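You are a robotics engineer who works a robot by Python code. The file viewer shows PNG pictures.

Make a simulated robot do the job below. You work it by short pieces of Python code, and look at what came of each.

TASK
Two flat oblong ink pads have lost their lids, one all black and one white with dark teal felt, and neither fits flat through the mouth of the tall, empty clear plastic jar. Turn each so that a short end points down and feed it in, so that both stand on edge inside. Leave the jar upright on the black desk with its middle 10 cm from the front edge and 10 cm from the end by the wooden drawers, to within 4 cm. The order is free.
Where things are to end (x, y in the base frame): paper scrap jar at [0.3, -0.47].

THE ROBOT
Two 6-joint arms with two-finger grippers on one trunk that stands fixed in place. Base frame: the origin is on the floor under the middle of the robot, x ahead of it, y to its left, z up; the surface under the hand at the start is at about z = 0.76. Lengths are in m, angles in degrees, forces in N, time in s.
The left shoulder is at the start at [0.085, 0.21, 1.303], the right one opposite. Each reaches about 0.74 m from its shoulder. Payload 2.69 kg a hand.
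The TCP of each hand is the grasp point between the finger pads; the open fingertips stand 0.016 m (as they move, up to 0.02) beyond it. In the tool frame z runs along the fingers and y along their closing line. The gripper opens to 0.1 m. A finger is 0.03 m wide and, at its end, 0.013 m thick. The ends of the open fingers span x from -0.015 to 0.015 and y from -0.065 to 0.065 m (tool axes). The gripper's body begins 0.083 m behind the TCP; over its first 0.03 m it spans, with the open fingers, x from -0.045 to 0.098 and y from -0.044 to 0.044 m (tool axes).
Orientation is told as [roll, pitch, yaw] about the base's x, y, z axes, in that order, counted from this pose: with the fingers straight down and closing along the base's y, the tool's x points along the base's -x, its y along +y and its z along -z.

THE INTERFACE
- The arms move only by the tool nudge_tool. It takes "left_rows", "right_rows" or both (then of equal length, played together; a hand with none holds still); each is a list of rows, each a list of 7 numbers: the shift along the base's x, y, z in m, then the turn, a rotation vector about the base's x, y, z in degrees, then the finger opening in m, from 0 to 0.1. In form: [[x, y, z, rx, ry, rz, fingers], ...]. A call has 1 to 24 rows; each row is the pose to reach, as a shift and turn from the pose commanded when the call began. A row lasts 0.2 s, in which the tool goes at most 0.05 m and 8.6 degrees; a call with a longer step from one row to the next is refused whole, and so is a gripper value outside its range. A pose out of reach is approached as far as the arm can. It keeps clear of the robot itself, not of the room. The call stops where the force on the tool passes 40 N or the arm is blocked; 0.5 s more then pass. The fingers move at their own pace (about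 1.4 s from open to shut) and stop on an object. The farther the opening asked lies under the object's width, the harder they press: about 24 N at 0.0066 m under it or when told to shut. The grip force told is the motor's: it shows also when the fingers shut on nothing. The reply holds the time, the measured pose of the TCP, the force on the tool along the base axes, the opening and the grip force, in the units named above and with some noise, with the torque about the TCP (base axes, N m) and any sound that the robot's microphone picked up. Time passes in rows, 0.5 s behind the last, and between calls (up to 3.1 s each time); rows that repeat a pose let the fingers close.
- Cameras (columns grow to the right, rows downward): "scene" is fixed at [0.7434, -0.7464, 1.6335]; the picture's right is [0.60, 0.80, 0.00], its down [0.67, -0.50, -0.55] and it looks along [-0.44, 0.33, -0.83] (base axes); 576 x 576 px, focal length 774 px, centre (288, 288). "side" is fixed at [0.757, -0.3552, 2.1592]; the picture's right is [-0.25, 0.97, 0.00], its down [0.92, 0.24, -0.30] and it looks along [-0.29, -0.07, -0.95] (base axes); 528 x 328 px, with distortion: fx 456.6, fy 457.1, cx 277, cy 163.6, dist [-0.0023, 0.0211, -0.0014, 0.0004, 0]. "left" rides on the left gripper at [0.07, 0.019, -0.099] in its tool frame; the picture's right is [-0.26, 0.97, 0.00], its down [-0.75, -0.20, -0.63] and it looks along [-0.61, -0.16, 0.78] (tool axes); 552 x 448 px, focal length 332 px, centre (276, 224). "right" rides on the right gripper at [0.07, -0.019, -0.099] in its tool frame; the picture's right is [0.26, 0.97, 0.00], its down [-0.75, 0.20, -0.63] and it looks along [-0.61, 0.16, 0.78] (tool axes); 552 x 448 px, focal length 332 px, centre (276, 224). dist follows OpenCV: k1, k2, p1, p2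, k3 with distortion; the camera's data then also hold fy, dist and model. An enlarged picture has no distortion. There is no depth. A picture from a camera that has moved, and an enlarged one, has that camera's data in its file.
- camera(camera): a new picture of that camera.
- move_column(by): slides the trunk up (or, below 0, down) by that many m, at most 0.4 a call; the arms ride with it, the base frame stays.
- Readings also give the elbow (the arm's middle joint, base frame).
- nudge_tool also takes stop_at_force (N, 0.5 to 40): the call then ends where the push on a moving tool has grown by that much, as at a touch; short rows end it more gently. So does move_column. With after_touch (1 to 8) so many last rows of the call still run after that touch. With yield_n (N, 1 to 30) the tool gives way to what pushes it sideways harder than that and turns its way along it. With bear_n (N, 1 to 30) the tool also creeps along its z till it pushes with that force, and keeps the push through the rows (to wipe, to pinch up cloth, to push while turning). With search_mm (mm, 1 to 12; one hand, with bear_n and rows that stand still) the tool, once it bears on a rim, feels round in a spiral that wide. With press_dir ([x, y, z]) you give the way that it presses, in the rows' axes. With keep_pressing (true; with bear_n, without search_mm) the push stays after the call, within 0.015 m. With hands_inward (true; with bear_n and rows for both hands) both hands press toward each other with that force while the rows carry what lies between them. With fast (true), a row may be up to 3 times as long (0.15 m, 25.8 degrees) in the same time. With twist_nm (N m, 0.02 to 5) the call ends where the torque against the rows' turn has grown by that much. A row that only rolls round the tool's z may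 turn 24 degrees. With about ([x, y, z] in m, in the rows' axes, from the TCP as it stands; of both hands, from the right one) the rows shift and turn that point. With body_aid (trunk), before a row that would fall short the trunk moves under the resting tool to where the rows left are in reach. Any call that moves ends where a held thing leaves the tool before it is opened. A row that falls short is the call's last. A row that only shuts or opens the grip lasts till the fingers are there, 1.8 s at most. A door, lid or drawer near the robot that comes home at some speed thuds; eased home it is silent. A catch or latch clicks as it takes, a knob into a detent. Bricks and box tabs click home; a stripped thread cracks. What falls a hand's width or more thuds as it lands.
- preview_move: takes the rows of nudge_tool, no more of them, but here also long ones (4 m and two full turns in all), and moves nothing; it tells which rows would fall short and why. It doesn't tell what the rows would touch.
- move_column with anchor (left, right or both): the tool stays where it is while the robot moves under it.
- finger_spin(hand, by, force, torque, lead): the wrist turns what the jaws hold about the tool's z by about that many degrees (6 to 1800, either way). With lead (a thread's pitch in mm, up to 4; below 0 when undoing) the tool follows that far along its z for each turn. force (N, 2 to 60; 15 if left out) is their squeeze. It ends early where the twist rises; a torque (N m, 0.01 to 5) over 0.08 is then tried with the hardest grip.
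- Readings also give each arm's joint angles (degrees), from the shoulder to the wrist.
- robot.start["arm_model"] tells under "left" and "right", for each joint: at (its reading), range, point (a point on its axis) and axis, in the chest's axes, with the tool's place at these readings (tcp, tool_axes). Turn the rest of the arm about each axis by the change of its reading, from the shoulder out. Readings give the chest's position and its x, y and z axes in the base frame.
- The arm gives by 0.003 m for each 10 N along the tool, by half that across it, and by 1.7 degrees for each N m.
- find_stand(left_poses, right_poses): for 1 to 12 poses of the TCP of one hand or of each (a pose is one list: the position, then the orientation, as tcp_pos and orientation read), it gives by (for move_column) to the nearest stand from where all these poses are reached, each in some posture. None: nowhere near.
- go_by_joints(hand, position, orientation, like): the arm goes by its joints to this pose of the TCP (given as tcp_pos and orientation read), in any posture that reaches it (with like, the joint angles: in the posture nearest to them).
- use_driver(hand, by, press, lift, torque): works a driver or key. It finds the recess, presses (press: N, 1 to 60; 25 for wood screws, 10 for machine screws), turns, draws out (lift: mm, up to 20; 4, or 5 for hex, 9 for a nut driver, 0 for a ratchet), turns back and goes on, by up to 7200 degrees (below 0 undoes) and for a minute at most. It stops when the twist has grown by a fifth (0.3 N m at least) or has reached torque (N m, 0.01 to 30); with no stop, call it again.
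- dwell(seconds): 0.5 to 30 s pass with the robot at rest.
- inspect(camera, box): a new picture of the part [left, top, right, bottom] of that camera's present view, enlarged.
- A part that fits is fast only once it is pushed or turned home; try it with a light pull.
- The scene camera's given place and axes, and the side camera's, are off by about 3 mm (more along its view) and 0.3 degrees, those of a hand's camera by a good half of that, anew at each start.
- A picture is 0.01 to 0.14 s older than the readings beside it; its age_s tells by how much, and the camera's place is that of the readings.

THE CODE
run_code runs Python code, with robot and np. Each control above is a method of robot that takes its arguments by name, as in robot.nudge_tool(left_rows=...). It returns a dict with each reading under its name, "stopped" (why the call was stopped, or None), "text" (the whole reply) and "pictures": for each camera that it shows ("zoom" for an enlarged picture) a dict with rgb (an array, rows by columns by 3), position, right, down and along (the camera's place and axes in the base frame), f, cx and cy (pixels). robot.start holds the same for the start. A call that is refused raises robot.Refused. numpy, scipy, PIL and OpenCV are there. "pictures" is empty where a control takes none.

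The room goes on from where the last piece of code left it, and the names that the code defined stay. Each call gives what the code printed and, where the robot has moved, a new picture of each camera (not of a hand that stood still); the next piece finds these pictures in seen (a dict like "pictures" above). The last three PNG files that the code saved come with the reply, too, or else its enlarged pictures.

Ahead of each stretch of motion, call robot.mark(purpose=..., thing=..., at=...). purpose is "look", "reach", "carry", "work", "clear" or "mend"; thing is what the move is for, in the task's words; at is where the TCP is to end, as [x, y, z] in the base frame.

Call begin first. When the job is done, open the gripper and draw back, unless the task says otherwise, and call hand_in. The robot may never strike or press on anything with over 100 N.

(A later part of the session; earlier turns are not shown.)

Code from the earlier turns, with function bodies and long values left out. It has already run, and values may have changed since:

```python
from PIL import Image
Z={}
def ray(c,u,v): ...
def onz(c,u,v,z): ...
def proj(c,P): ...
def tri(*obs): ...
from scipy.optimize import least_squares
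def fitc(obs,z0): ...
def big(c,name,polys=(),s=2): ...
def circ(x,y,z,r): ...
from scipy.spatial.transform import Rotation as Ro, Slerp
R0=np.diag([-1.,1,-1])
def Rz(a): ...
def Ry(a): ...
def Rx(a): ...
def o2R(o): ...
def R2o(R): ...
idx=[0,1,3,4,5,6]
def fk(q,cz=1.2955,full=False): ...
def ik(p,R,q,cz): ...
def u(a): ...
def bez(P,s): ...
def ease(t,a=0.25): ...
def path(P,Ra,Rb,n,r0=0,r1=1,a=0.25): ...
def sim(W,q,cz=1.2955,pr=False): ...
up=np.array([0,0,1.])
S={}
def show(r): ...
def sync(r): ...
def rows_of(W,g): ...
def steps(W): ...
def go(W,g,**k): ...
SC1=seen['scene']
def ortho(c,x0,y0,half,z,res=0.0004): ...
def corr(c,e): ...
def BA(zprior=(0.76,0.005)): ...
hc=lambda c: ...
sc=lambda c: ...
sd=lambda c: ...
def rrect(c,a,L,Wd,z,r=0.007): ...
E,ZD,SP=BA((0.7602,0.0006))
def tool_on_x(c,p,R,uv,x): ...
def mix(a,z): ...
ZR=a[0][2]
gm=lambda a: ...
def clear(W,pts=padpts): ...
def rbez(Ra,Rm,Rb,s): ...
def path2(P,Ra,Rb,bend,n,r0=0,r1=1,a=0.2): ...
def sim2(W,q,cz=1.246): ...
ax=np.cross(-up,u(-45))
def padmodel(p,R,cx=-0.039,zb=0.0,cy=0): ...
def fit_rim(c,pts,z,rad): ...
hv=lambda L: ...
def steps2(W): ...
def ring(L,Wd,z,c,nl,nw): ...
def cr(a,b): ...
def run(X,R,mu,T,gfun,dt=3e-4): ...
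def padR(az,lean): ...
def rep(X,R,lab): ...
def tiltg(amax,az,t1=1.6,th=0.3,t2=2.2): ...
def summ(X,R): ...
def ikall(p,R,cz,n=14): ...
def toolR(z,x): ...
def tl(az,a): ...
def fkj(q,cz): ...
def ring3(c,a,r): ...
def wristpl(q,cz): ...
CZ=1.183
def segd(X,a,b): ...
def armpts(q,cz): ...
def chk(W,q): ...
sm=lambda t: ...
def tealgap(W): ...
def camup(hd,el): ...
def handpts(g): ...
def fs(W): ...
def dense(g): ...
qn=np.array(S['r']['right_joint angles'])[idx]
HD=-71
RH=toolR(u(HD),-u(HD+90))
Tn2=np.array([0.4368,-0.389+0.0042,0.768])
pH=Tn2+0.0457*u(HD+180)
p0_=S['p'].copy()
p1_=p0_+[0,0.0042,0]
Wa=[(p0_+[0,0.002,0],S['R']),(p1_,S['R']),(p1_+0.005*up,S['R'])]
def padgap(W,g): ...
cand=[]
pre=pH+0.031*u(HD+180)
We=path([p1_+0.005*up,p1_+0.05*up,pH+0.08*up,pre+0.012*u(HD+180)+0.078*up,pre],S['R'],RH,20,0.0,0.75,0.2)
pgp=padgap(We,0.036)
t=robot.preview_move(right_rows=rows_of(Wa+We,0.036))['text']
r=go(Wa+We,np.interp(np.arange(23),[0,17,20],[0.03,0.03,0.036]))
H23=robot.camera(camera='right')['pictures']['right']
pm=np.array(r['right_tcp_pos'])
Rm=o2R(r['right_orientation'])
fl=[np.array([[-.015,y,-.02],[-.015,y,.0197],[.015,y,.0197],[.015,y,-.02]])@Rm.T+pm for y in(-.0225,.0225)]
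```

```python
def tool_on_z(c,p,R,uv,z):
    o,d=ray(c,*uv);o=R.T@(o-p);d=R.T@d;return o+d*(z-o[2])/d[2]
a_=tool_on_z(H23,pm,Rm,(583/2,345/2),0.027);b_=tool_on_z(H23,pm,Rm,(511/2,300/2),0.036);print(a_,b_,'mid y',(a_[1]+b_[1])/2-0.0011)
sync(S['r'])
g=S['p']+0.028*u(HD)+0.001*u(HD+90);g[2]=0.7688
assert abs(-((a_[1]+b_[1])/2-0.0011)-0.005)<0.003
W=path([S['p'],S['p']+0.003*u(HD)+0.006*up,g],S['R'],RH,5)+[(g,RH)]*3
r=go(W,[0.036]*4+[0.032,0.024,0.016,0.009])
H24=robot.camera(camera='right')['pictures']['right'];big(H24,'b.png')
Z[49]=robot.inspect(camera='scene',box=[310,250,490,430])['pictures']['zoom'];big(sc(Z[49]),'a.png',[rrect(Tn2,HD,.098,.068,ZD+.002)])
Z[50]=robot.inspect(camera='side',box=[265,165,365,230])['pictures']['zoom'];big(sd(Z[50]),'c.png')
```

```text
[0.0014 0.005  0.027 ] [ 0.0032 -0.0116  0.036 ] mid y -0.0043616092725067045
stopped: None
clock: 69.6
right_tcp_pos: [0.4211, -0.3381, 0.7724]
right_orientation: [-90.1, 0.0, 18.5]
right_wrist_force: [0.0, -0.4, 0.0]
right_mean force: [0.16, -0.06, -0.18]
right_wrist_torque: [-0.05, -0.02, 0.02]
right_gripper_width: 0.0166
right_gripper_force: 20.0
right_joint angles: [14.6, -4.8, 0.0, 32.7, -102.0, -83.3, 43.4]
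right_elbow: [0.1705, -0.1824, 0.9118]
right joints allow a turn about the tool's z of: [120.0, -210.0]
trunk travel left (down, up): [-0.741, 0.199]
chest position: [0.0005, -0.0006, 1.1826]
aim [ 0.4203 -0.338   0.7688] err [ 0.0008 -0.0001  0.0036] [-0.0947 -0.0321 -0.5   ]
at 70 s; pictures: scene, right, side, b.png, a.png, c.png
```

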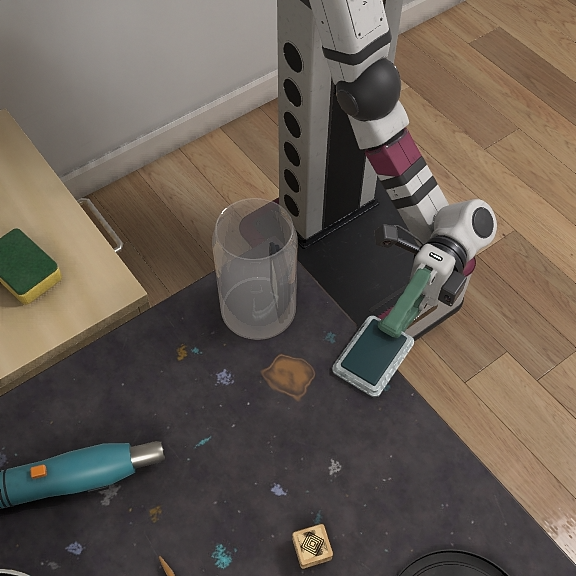

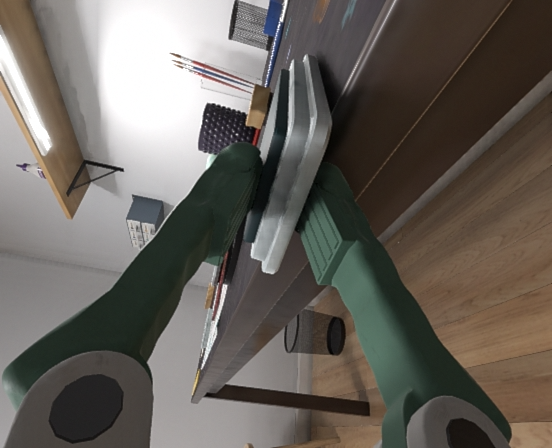

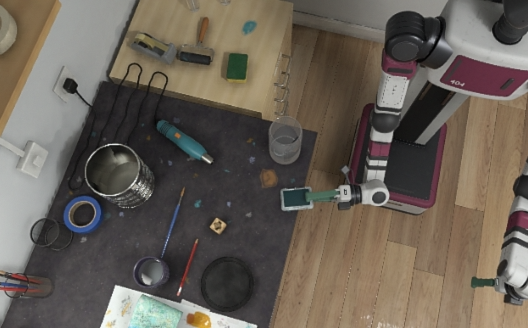

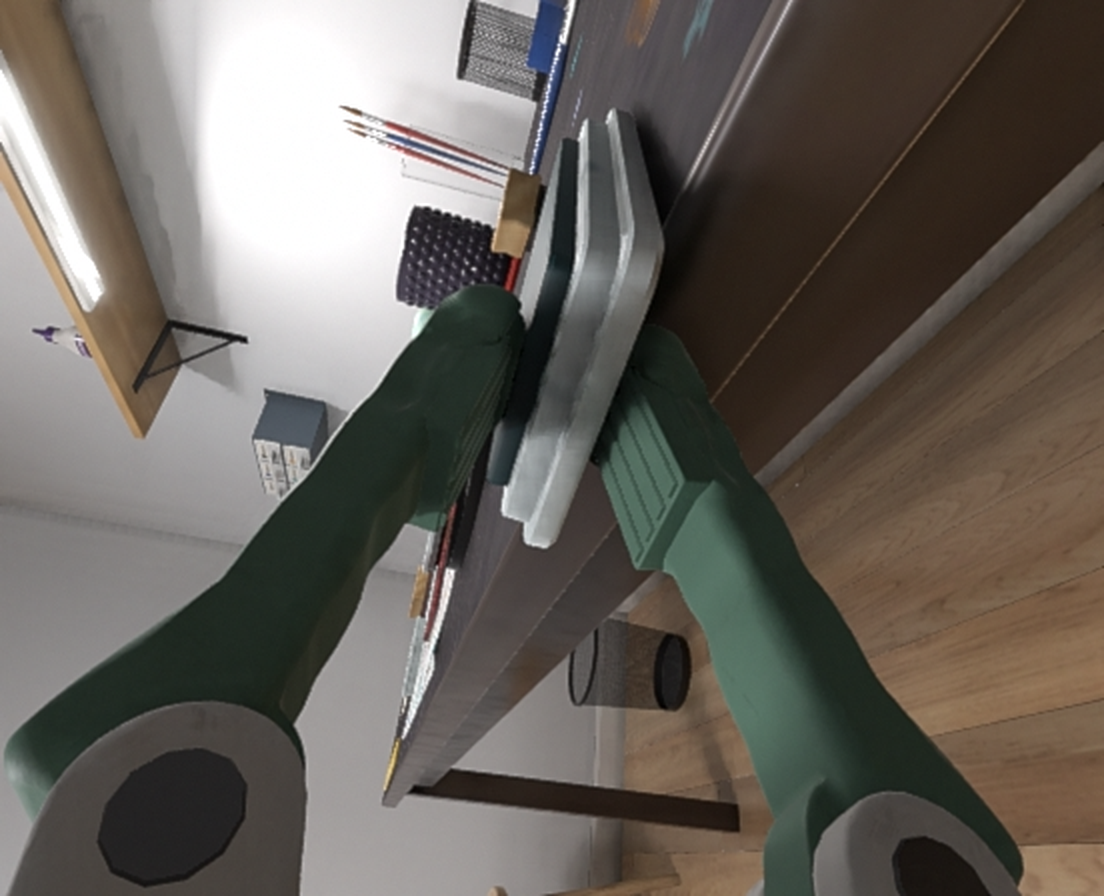

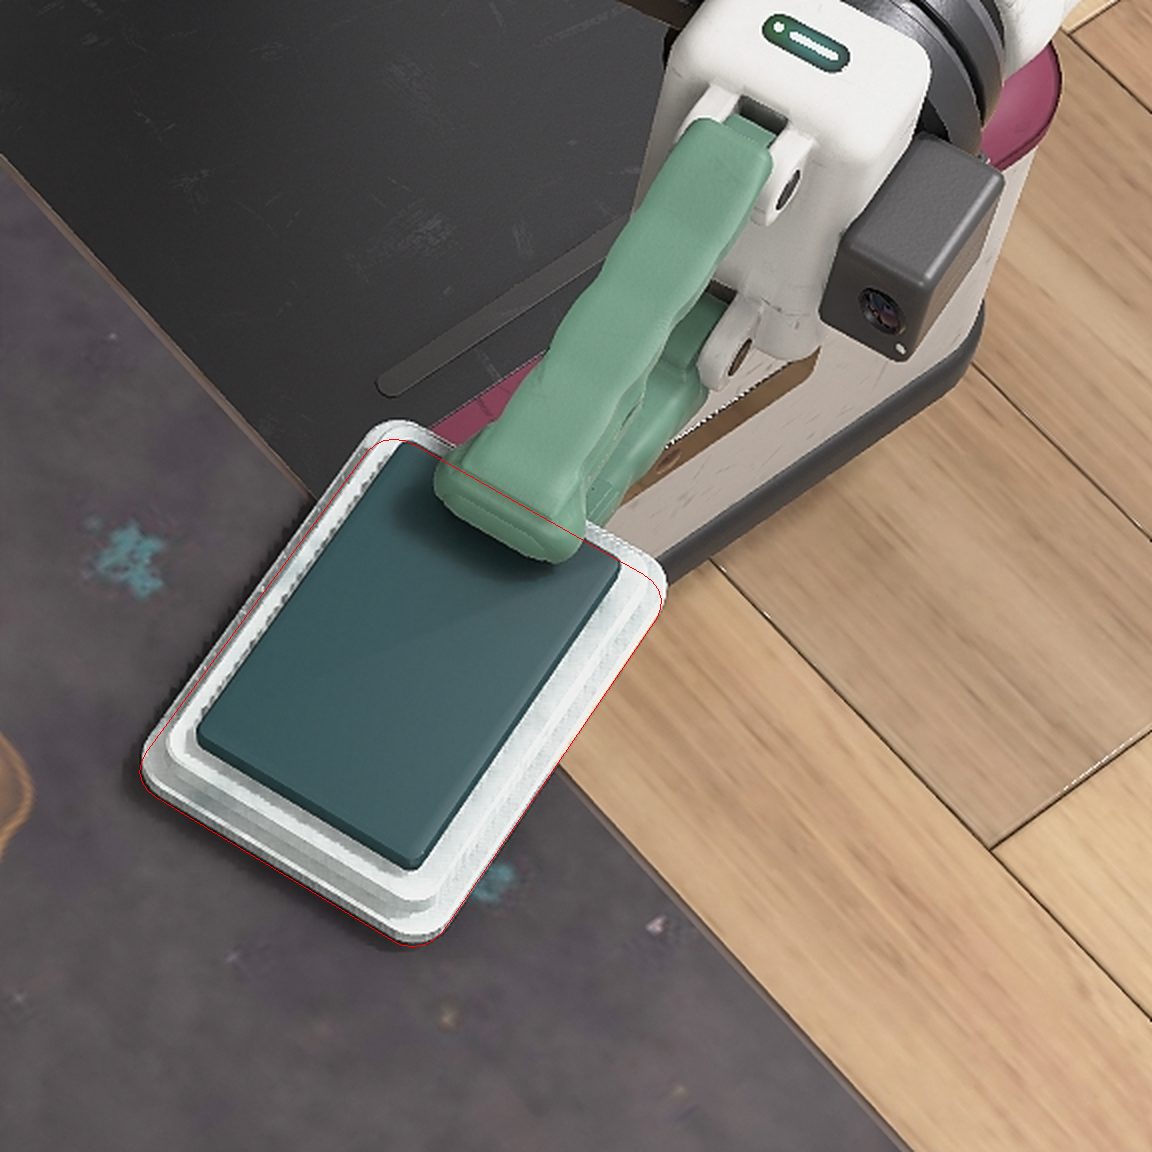

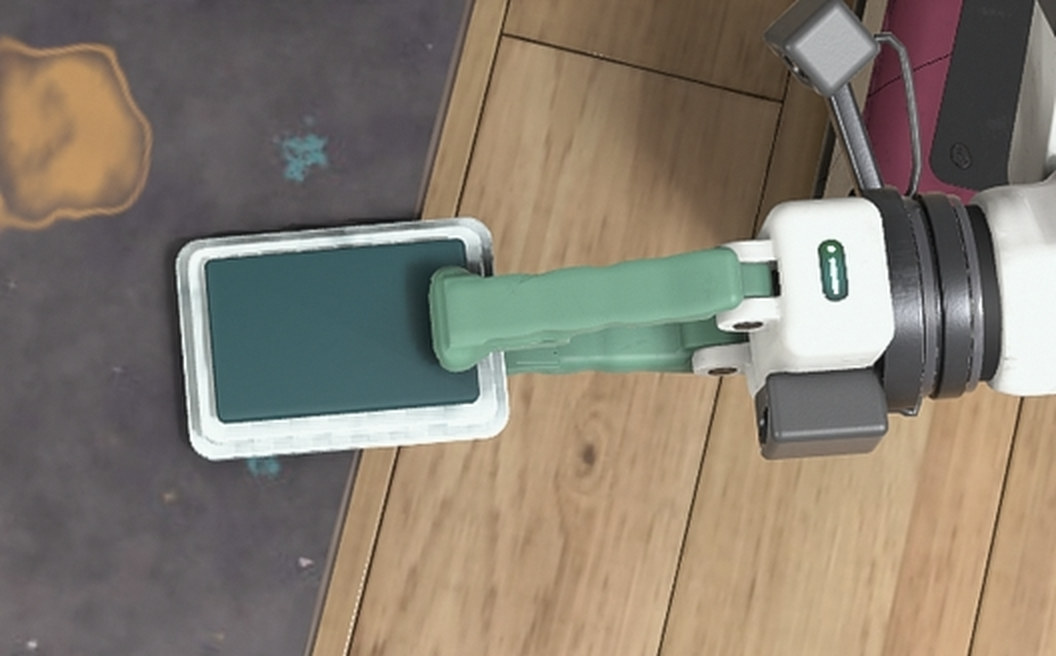

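```python
sync(S['r'])
c=sc(Z[45]);Jm,e_=fit_rim(c,hv([(325,64),(128,215),(520,212),(320,377),(180,115),(460,325)]),ZR,0.0448);print('jar',Jm,e_)
b0=onz(c,398/2,292/2,0.858);b1=onz(c,443/2,495/2,0.858);d=b0-b1;phi=np.degrees(np.arctan2(d[1],d[0]))-90;print(b0,b1,phi,((b0+b1)[:2]/2-Jm)@u(phi)[:2])
robot.mark(purpose='carry',thing='white ink pad with teal felt',at=[float(Jm[0]),float(Jm[1]),0.872])
p0_=S['p'].copy()
W=path([p0_,p0_+[0,-0.005,0.03],p0_+[-0.003,-0.065,0.05]],S['R'],S['R'],6)
r=go(W,0.009);assert not r['stopped'] and r['right_gripper_width']>0.015
Ha=robot.camera(camera='right')['pictures']['right']
r=robot.move_column(by=0.195);show(r);sync(r);S['r']=r;CZ=r['chest position'][2]
H25=robot.camera(camera='right')['pictures']['right']
Image.fromarray(np.hstack([gm(x['rgb'][40:300,200:370]) for x in(H24,Ha,H25)])).resize((1530,780),Image.LANCZOS).save('a.png')
uv=proj(sc(SC1),S['p']+0.03*u(HD));Z[51]=robot.inspect(camera='scene',box=[int(uv[0]-90),int(uv[1]-90),int(uv[0]+90),int(uv[1]+90)])['pictures']['zoom'];big(sc(Z[51]),'b.png')
```

```text
jar [ 0.2904 -0.459 ] 0.0009541588738123941
[ 0.271  -0.4258  0.858 ] [ 0.3265 -0.4524  0.858 ] 64.37398337184669 0.02154312654990188
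stopped: None
clock: 71.3
right_tcp_pos: [0.4191, -0.4032, 0.8216]
right_orientation: [-90.0, -0.2, 19.1]
right_wrist_force: [-0.5, 0.3, -0.4]
right_wrist_torque: [0.04, 0.03, 0.01]
right_gripper_width: 0.0166
right_gripper_force: 20.1
right_joint angles: [5.8, 1.7, 0.0, 58.2, -96.4, -73.6, 27.6]
right_elbow: [0.1265, -0.2206, 0.8968]
right joints allow a turn about the tool's z of: [140.0, -200.0]
trunk travel left (down, up): [-0.741, 0.199]
chest position: [0.0006, -0.0006, 1.1826]
aim [ 0.4181 -0.4031  0.8224] err [ 0.001  -0.0001 -0.0008] [ 0.1591 -0.1571  0.6002]
stopped: None
clock: 74.3
right_tcp_pos: [0.4191, -0.4014, 1.0145]
right_orientation: [-90.0, -0.2, 19.1]
right_wrist_force: [-0.4, -0.1, -1.1]
right_wrist_torque: [0.02, 0.0, -0.01]
right_gripper_width: 0.0166
right_gripper_force: 19.9
right_joint angles: [6.1, 1.7, 0.0, 57.9, -96.4, -73.6, 27.7]
right_elbow: [0.1286, -0.2211, 1.0948]
trunk travel left (down, up): [-0.936, 0.004]
chest position: [0.0011, -0.0006, 1.3769]
at 74 s; pictures: scene, right, left, side, a.png, b.png
```

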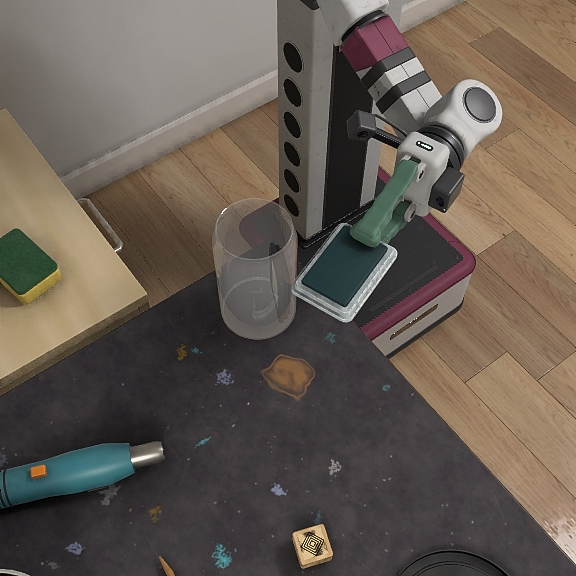

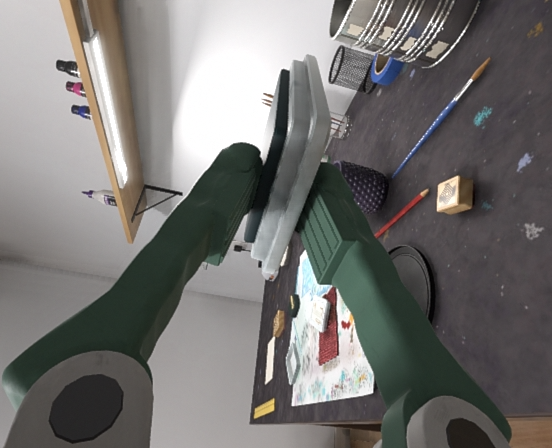

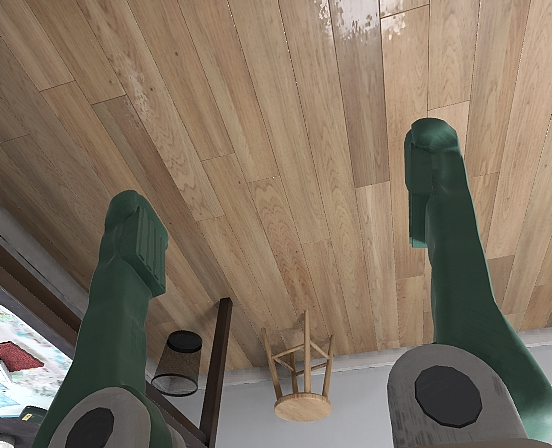

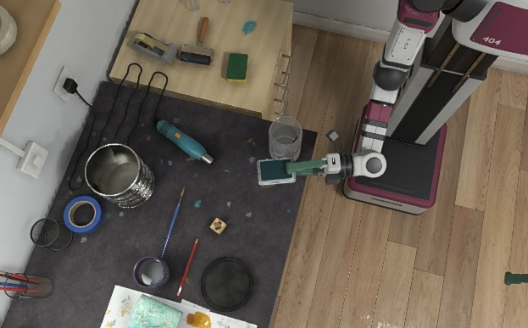

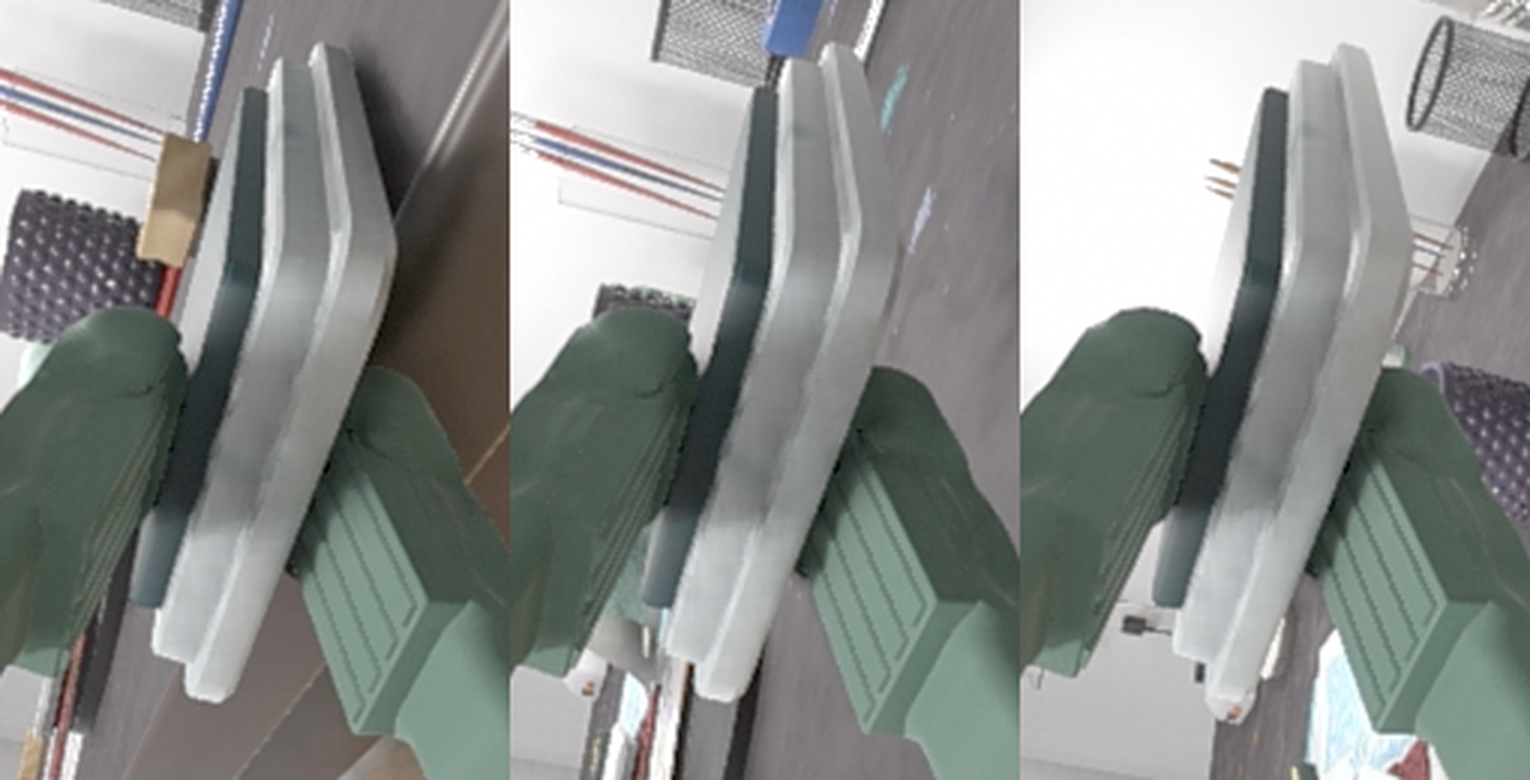

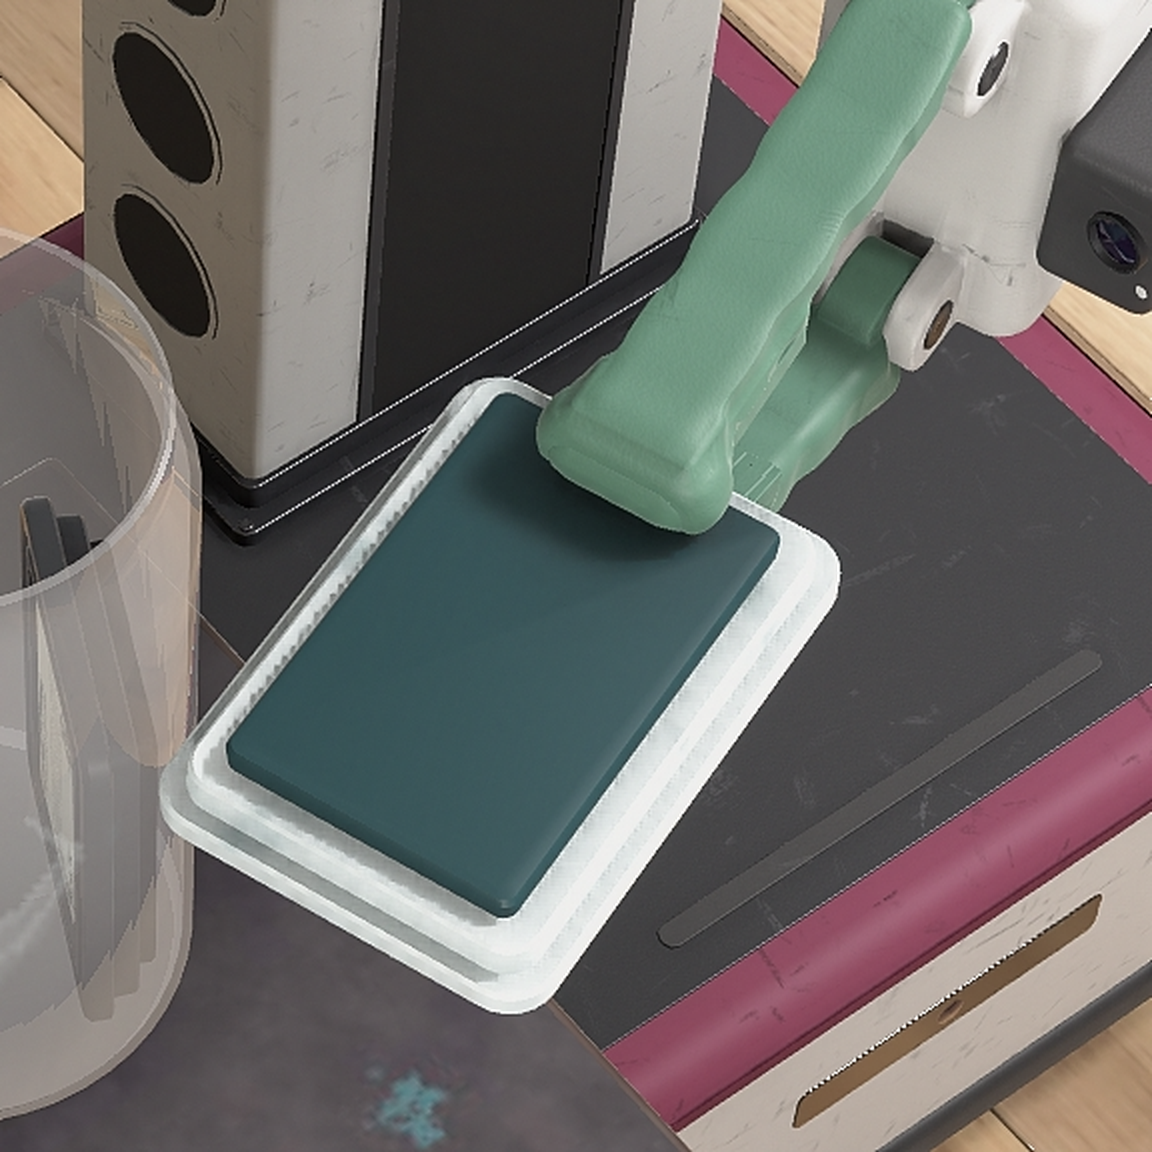

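```python
pm=S['p'].copy();Rm=S['R'].copy();qn=np.array(S['r']['right_joint angles'])[idx]
# pad in tool frame: long axis z, width x, felt toward -y; origin mid-thickness at the gripped end
def padT(v,P):return np.array(P)@Ro.from_rotvec(v[3:6],degrees=True).as_matrix().T+v[:3]
fc=lambda sx,far:[sx*0.0244,-0.0077,0.0884 if far else 0.0096]
oh=[(fc(1,1),(564,140)),(fc(1,0),(548,268)),(fc(-1,0),(489,478))]
os_=[(fc(1,0),(502,394)),(fc(-1,0),(777,536)),(fc(-1,1),(505,905)),(fc(1,1),(226,748))]
def res(v):
    o=[(proj(H25,padT(v,P)@Rm.T+pm)-np.array(q)/2) for P,q in oh]+[(proj(sc(Z[51]),padT(v,P)@Rm.T+pm+v[6:9])-np.array(q)/2) for P,q in os_]
    return np.r_[np.ravel(o),v[6:9]/0.002]
s=least_squares(res,np.zeros(9));VP=s.x;print(VP,np.abs(s.fun).max())
tp=padT(VP,[[x,y,z] for x in(-.034,0,.034) for y in(-.008,.008) for z in(0,.05,.098)])
J=np.array([0.2905,-0.4575]);RV=Rz(phi-90)@R0
A=np.r_[J,1.046]-0.003*u(phi)
for b in(25,40,55):
    W=path2([pm,pm+[-0.02,-0.04,0.015],np.r_[J,1.055]+[0.03,-0.01,0],A],Rm,RV,ax*b,21,0,1,0.18);print(b,steps(W),clear(W,tp));sim2(W,qn,CZ)
    print(robot.preview_move(right_rows=rows_of(W,0.009))['text'])
```

```text
[ 0.0015 -0.0013 -0.0017 -2.1634 -0.0984  0.1796  0.0001 -0.0021 -0.0019] 1.9914233739850715
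25 (np.float64(0.010188587536715183), np.float64(7.142071204624033)) (np.float64(0.0126), np.float64(0.9478))
  min [ -17.    2.   58.  -96. -112.    8.] max [  6.  70. 126.  65. -72.  50.] step [ 3. 11.  5. 18.  9. 10.] err 0.0
every row is in reach
40 (np.float64(0.010188587536715183), np.float64(8.121966428133902)) (np.float64(0.0121), np.float64(0.9473))
  min [ -17.    2.   58.  -96. -111.   13.] max [  6.  70. 127.  65. -71.  51.] step [ 3. 12.  6. 20.  9. 11.] err 0.0
every row is in reach
55 (np.float64(0.010188587536715183), np.float64(9.156028884340074)) (np.float64(0.0116), np.float64(0.9468))
  min [ -17.    2.   58.  -97. -108.   18.] max [  6.  70. 127.  65. -70.  52.] step [ 3. 13.  6. 22.  9. 12.] err 0.0
every row is in reach
at 74 s; pictures: scene, side
```

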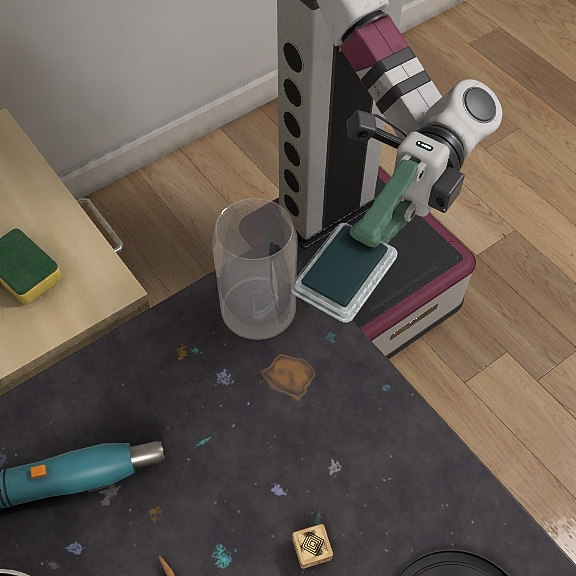

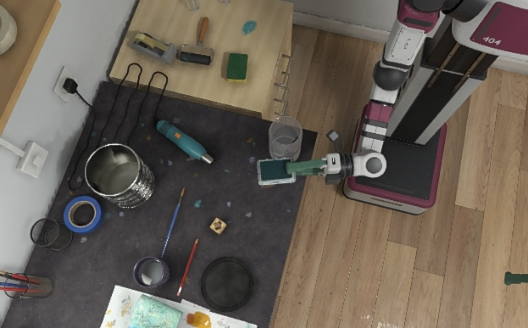

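```python
RV5=tl(phi,5)@RV;print(RV5[:,2]@u(phi))
A=np.r_[J,1.050]-0.006*u(phi)-0.001*RV[:,0]
W=path2([pm,pm+[-0.02,-0.04,0.015],np.r_[J,1.058]+[0.03,-0.01,0],A],Rm,RV5,ax*32,20,0,1,0.18);print(steps(W),clear(W,tp));sim2(W,qn,CZ)
t=robot.preview_move(right_rows=rows_of(W,0.009))['text'];print(t);assert t.startswith('every')
r=go(W,0.009)
pm=np.array(r['right_tcp_pos']);Rm=o2R(r['right_orientation'])
def tealpl(p,R):
    out=[]
    for L,Wd,hh,rr in [(.098,.068,0,.007),(.080,.050,.0154,.002)]:
        P=rrect(np.array([0.049,0]),0,L,Wd,0,rr);out.append(padT(VP,np.c_[P[:,1],0*P[:,0]+0.0077-hh,P[:,0]])@R.T+p)
    return out
pl=[circ(*J,ZR,0.045)]+tealpl(pm,Rm)
H26=robot.camera(camera='right')['pictures']['right'];big(H26,'b.png',pl)
Z[52]=robot.inspect(camera='scene',box=[150,120,370,345])['pictures']['zoom'];big(sc(Z[52]),'a.png',pl)
Z[53]=robot.inspect(camera='side',box=[235,100,340,170])['pictures']['zoom'];big(sd(Z[53]),'c.png',pl)
```

```text
-0.08715574274765818
(np.float64(0.010833424207385589), np.float64(7.623608123466494)) (np.float64(0.0169), np.float64(0.9521))
  min [ -13.    2.   58.  -96. -114.   10.] max [  6.  66. 126.  60. -73.  51.] step [ 3. 11.  6. 19.  7. 11.] err 0.0
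every row is in reach
stopped: None
clock: 78.5
right_tcp_pos: [0.2881, -0.4653, 1.0523]
right_orientation: [-5.3, 0.1, -25.5]
right_wrist_force: [0.2, -1.5, -1.0]
right_wrist_torque: [0.03, 0.02, 0.0]
right_gripper_width: 0.0166
right_gripper_force: 20.5
right_joint angles: [-13.4, 66.3, 0.0, 122.3, 60.4, -95.2, 50.8]
right_elbow: [0.0491, -0.4797, 1.2613]
right joints allow a turn about the tool's z of: [120.0, -220.0]
trunk travel left (down, up): [-0.936, 0.004]
chest position: [0.0007, -0.0007, 1.377]
aim [ 0.2888 -0.4633  1.05  ] err [-0.0007 -0.002   0.0023] [-0.2275  0.2197  0.1263]
at 79 s; pictures: scene, right, side, b.png, a.png, c.png
```

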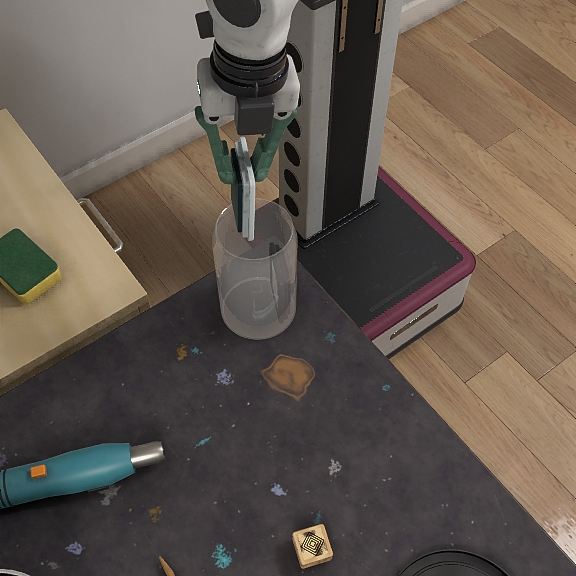

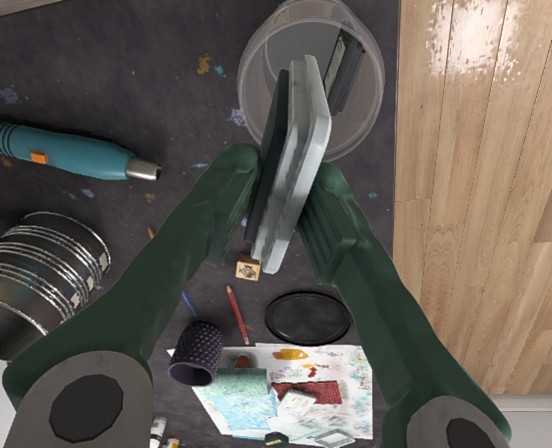

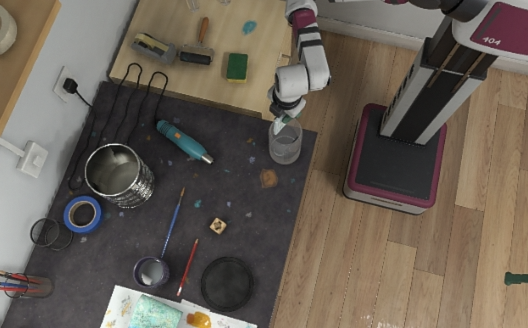

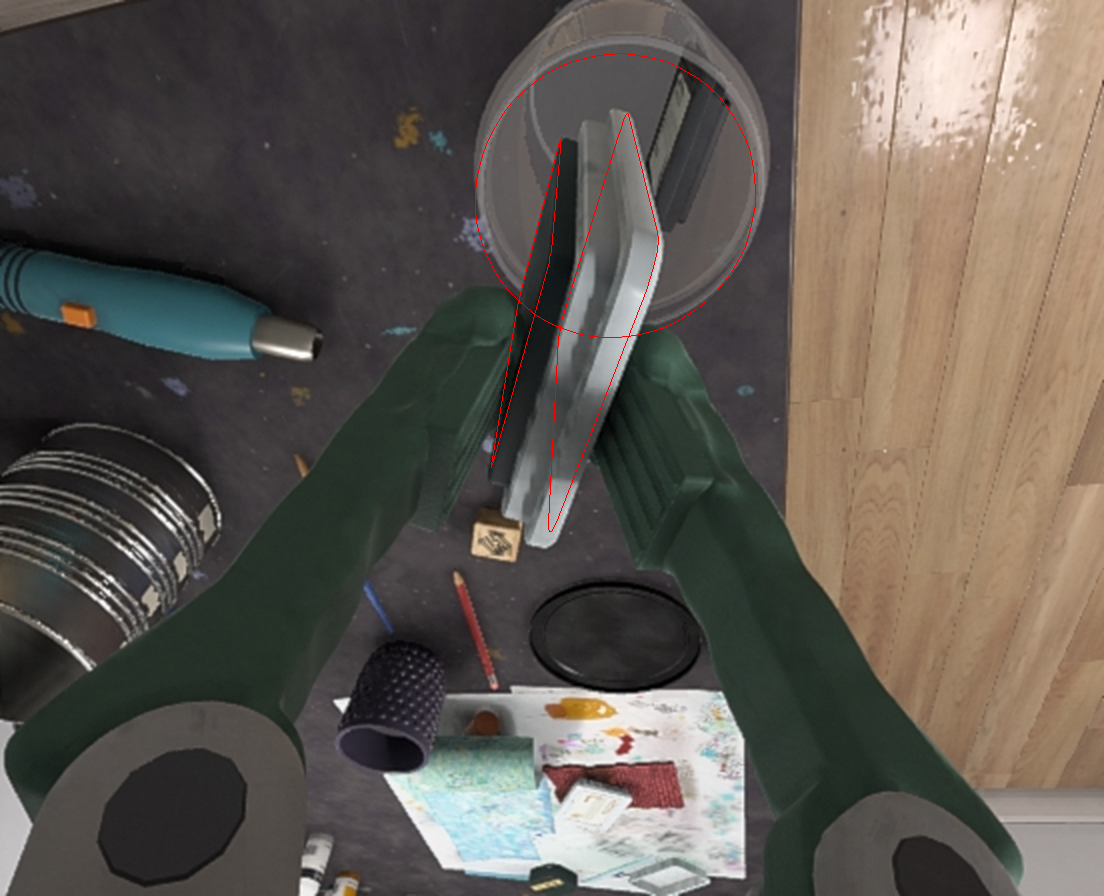

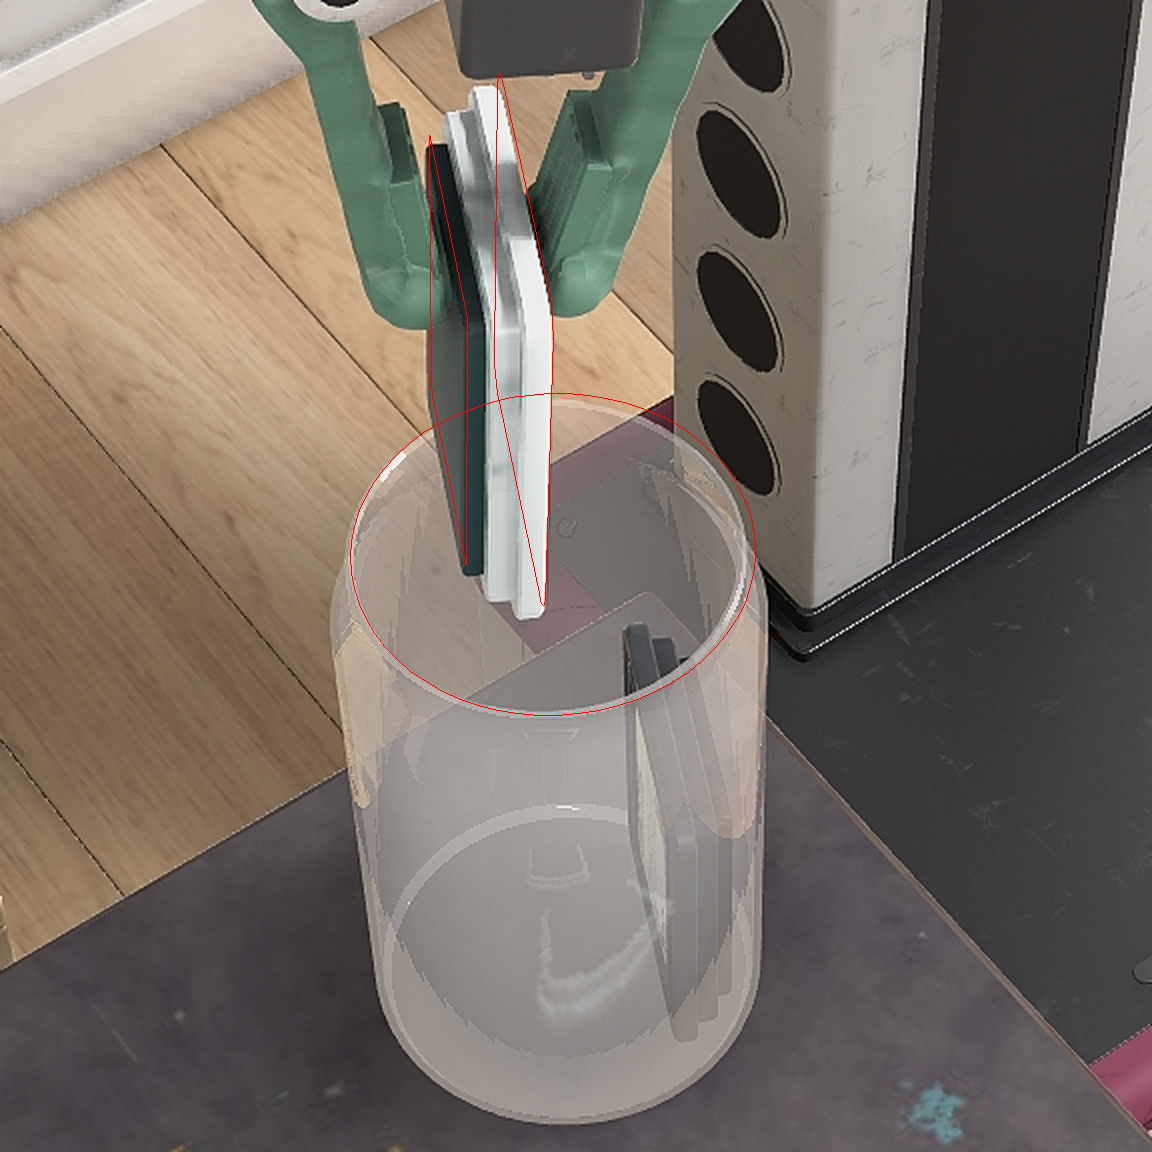

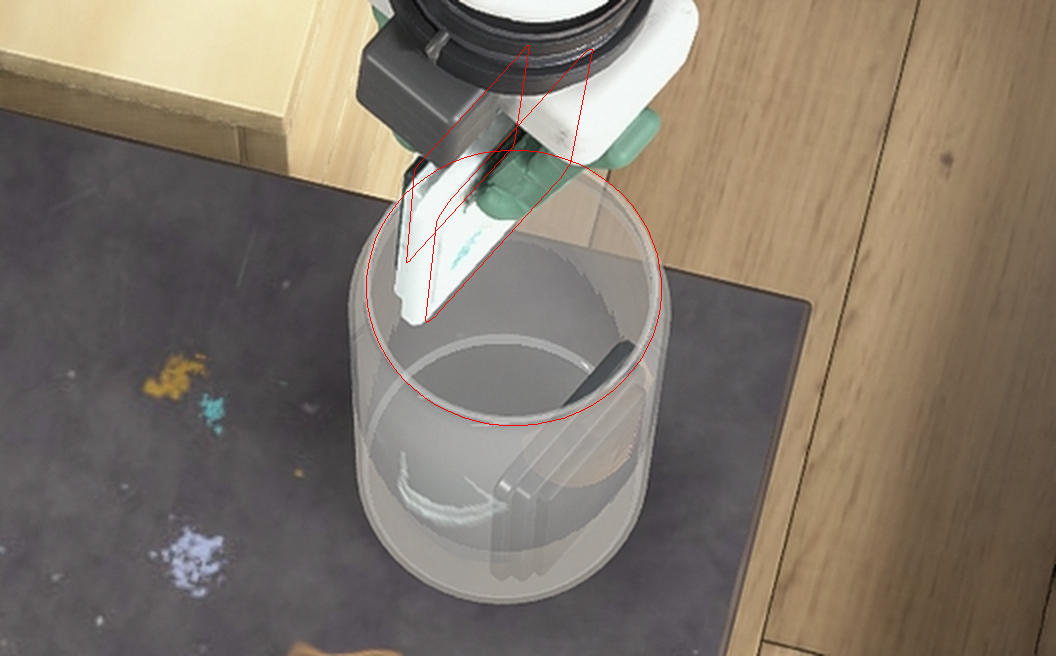

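```python
sync(S['r'])
g=S['p']+0.0023*RV[:,0]+0.003*u(phi);g[2]=0.890
W=path([S['p'],np.r_[g[:2],1.03],np.r_[g[:2],0.98],np.r_[g[:2],0.92],g],S['R'],RV5,15,0,0.4)
print(steps(W))
r=go(W,0.009)
pm=np.array(r['right_tcp_pos']);Rm=o2R(r['right_orientation'])
pl=[circ(*J,ZR,0.045)]
H27=robot.camera(camera='right')['pictures']['right'];big(H27,'b.png')
Z[54]=robot.inspect(camera='scene',box=[165,165,345,345])['pictures']['zoom'];big(sc(Z[54]),'a.png',pl)
Z[55]=robot.inspect(camera='side',box=[235,100,340,170])['pictures']['zoom'];big(sd(Z[55]),'c.png',pl)
```

```text
(np.float64(0.01714055657586761), np.float64(0.07566857872131849))
stopped: None
clock: 81.8
right_tcp_pos: [0.2892, -0.4603, 0.889]
right_orientation: [-4.9, 0.1, -25.5]
right_wrist_force: [0.6, -0.2, -1.0]
right_wrist_torque: [0.01, -0.01, 0.03]
right_gripper_width: 0.0166
right_gripper_force: 20.4
right_joint angles: [-6.2, 32.7, 0.0, 90.7, 28.4, -86.8, 24.4]
right_elbow: [0.0664, -0.3662, 1.1341]
right joints allow a turn about the tool's z of: [140.0, -190.0]
trunk travel left (down, up): [-0.936, 0.004]
chest position: [0.0007, -0.0005, 1.377]
aim [ 0.2873 -0.4616  0.89  ] err [ 0.0019  0.0013 -0.001 ] [0.1334 0.0471 0.1259]
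at 82 s; pictures: scene, right, side, b.png, a.png, c.png
```

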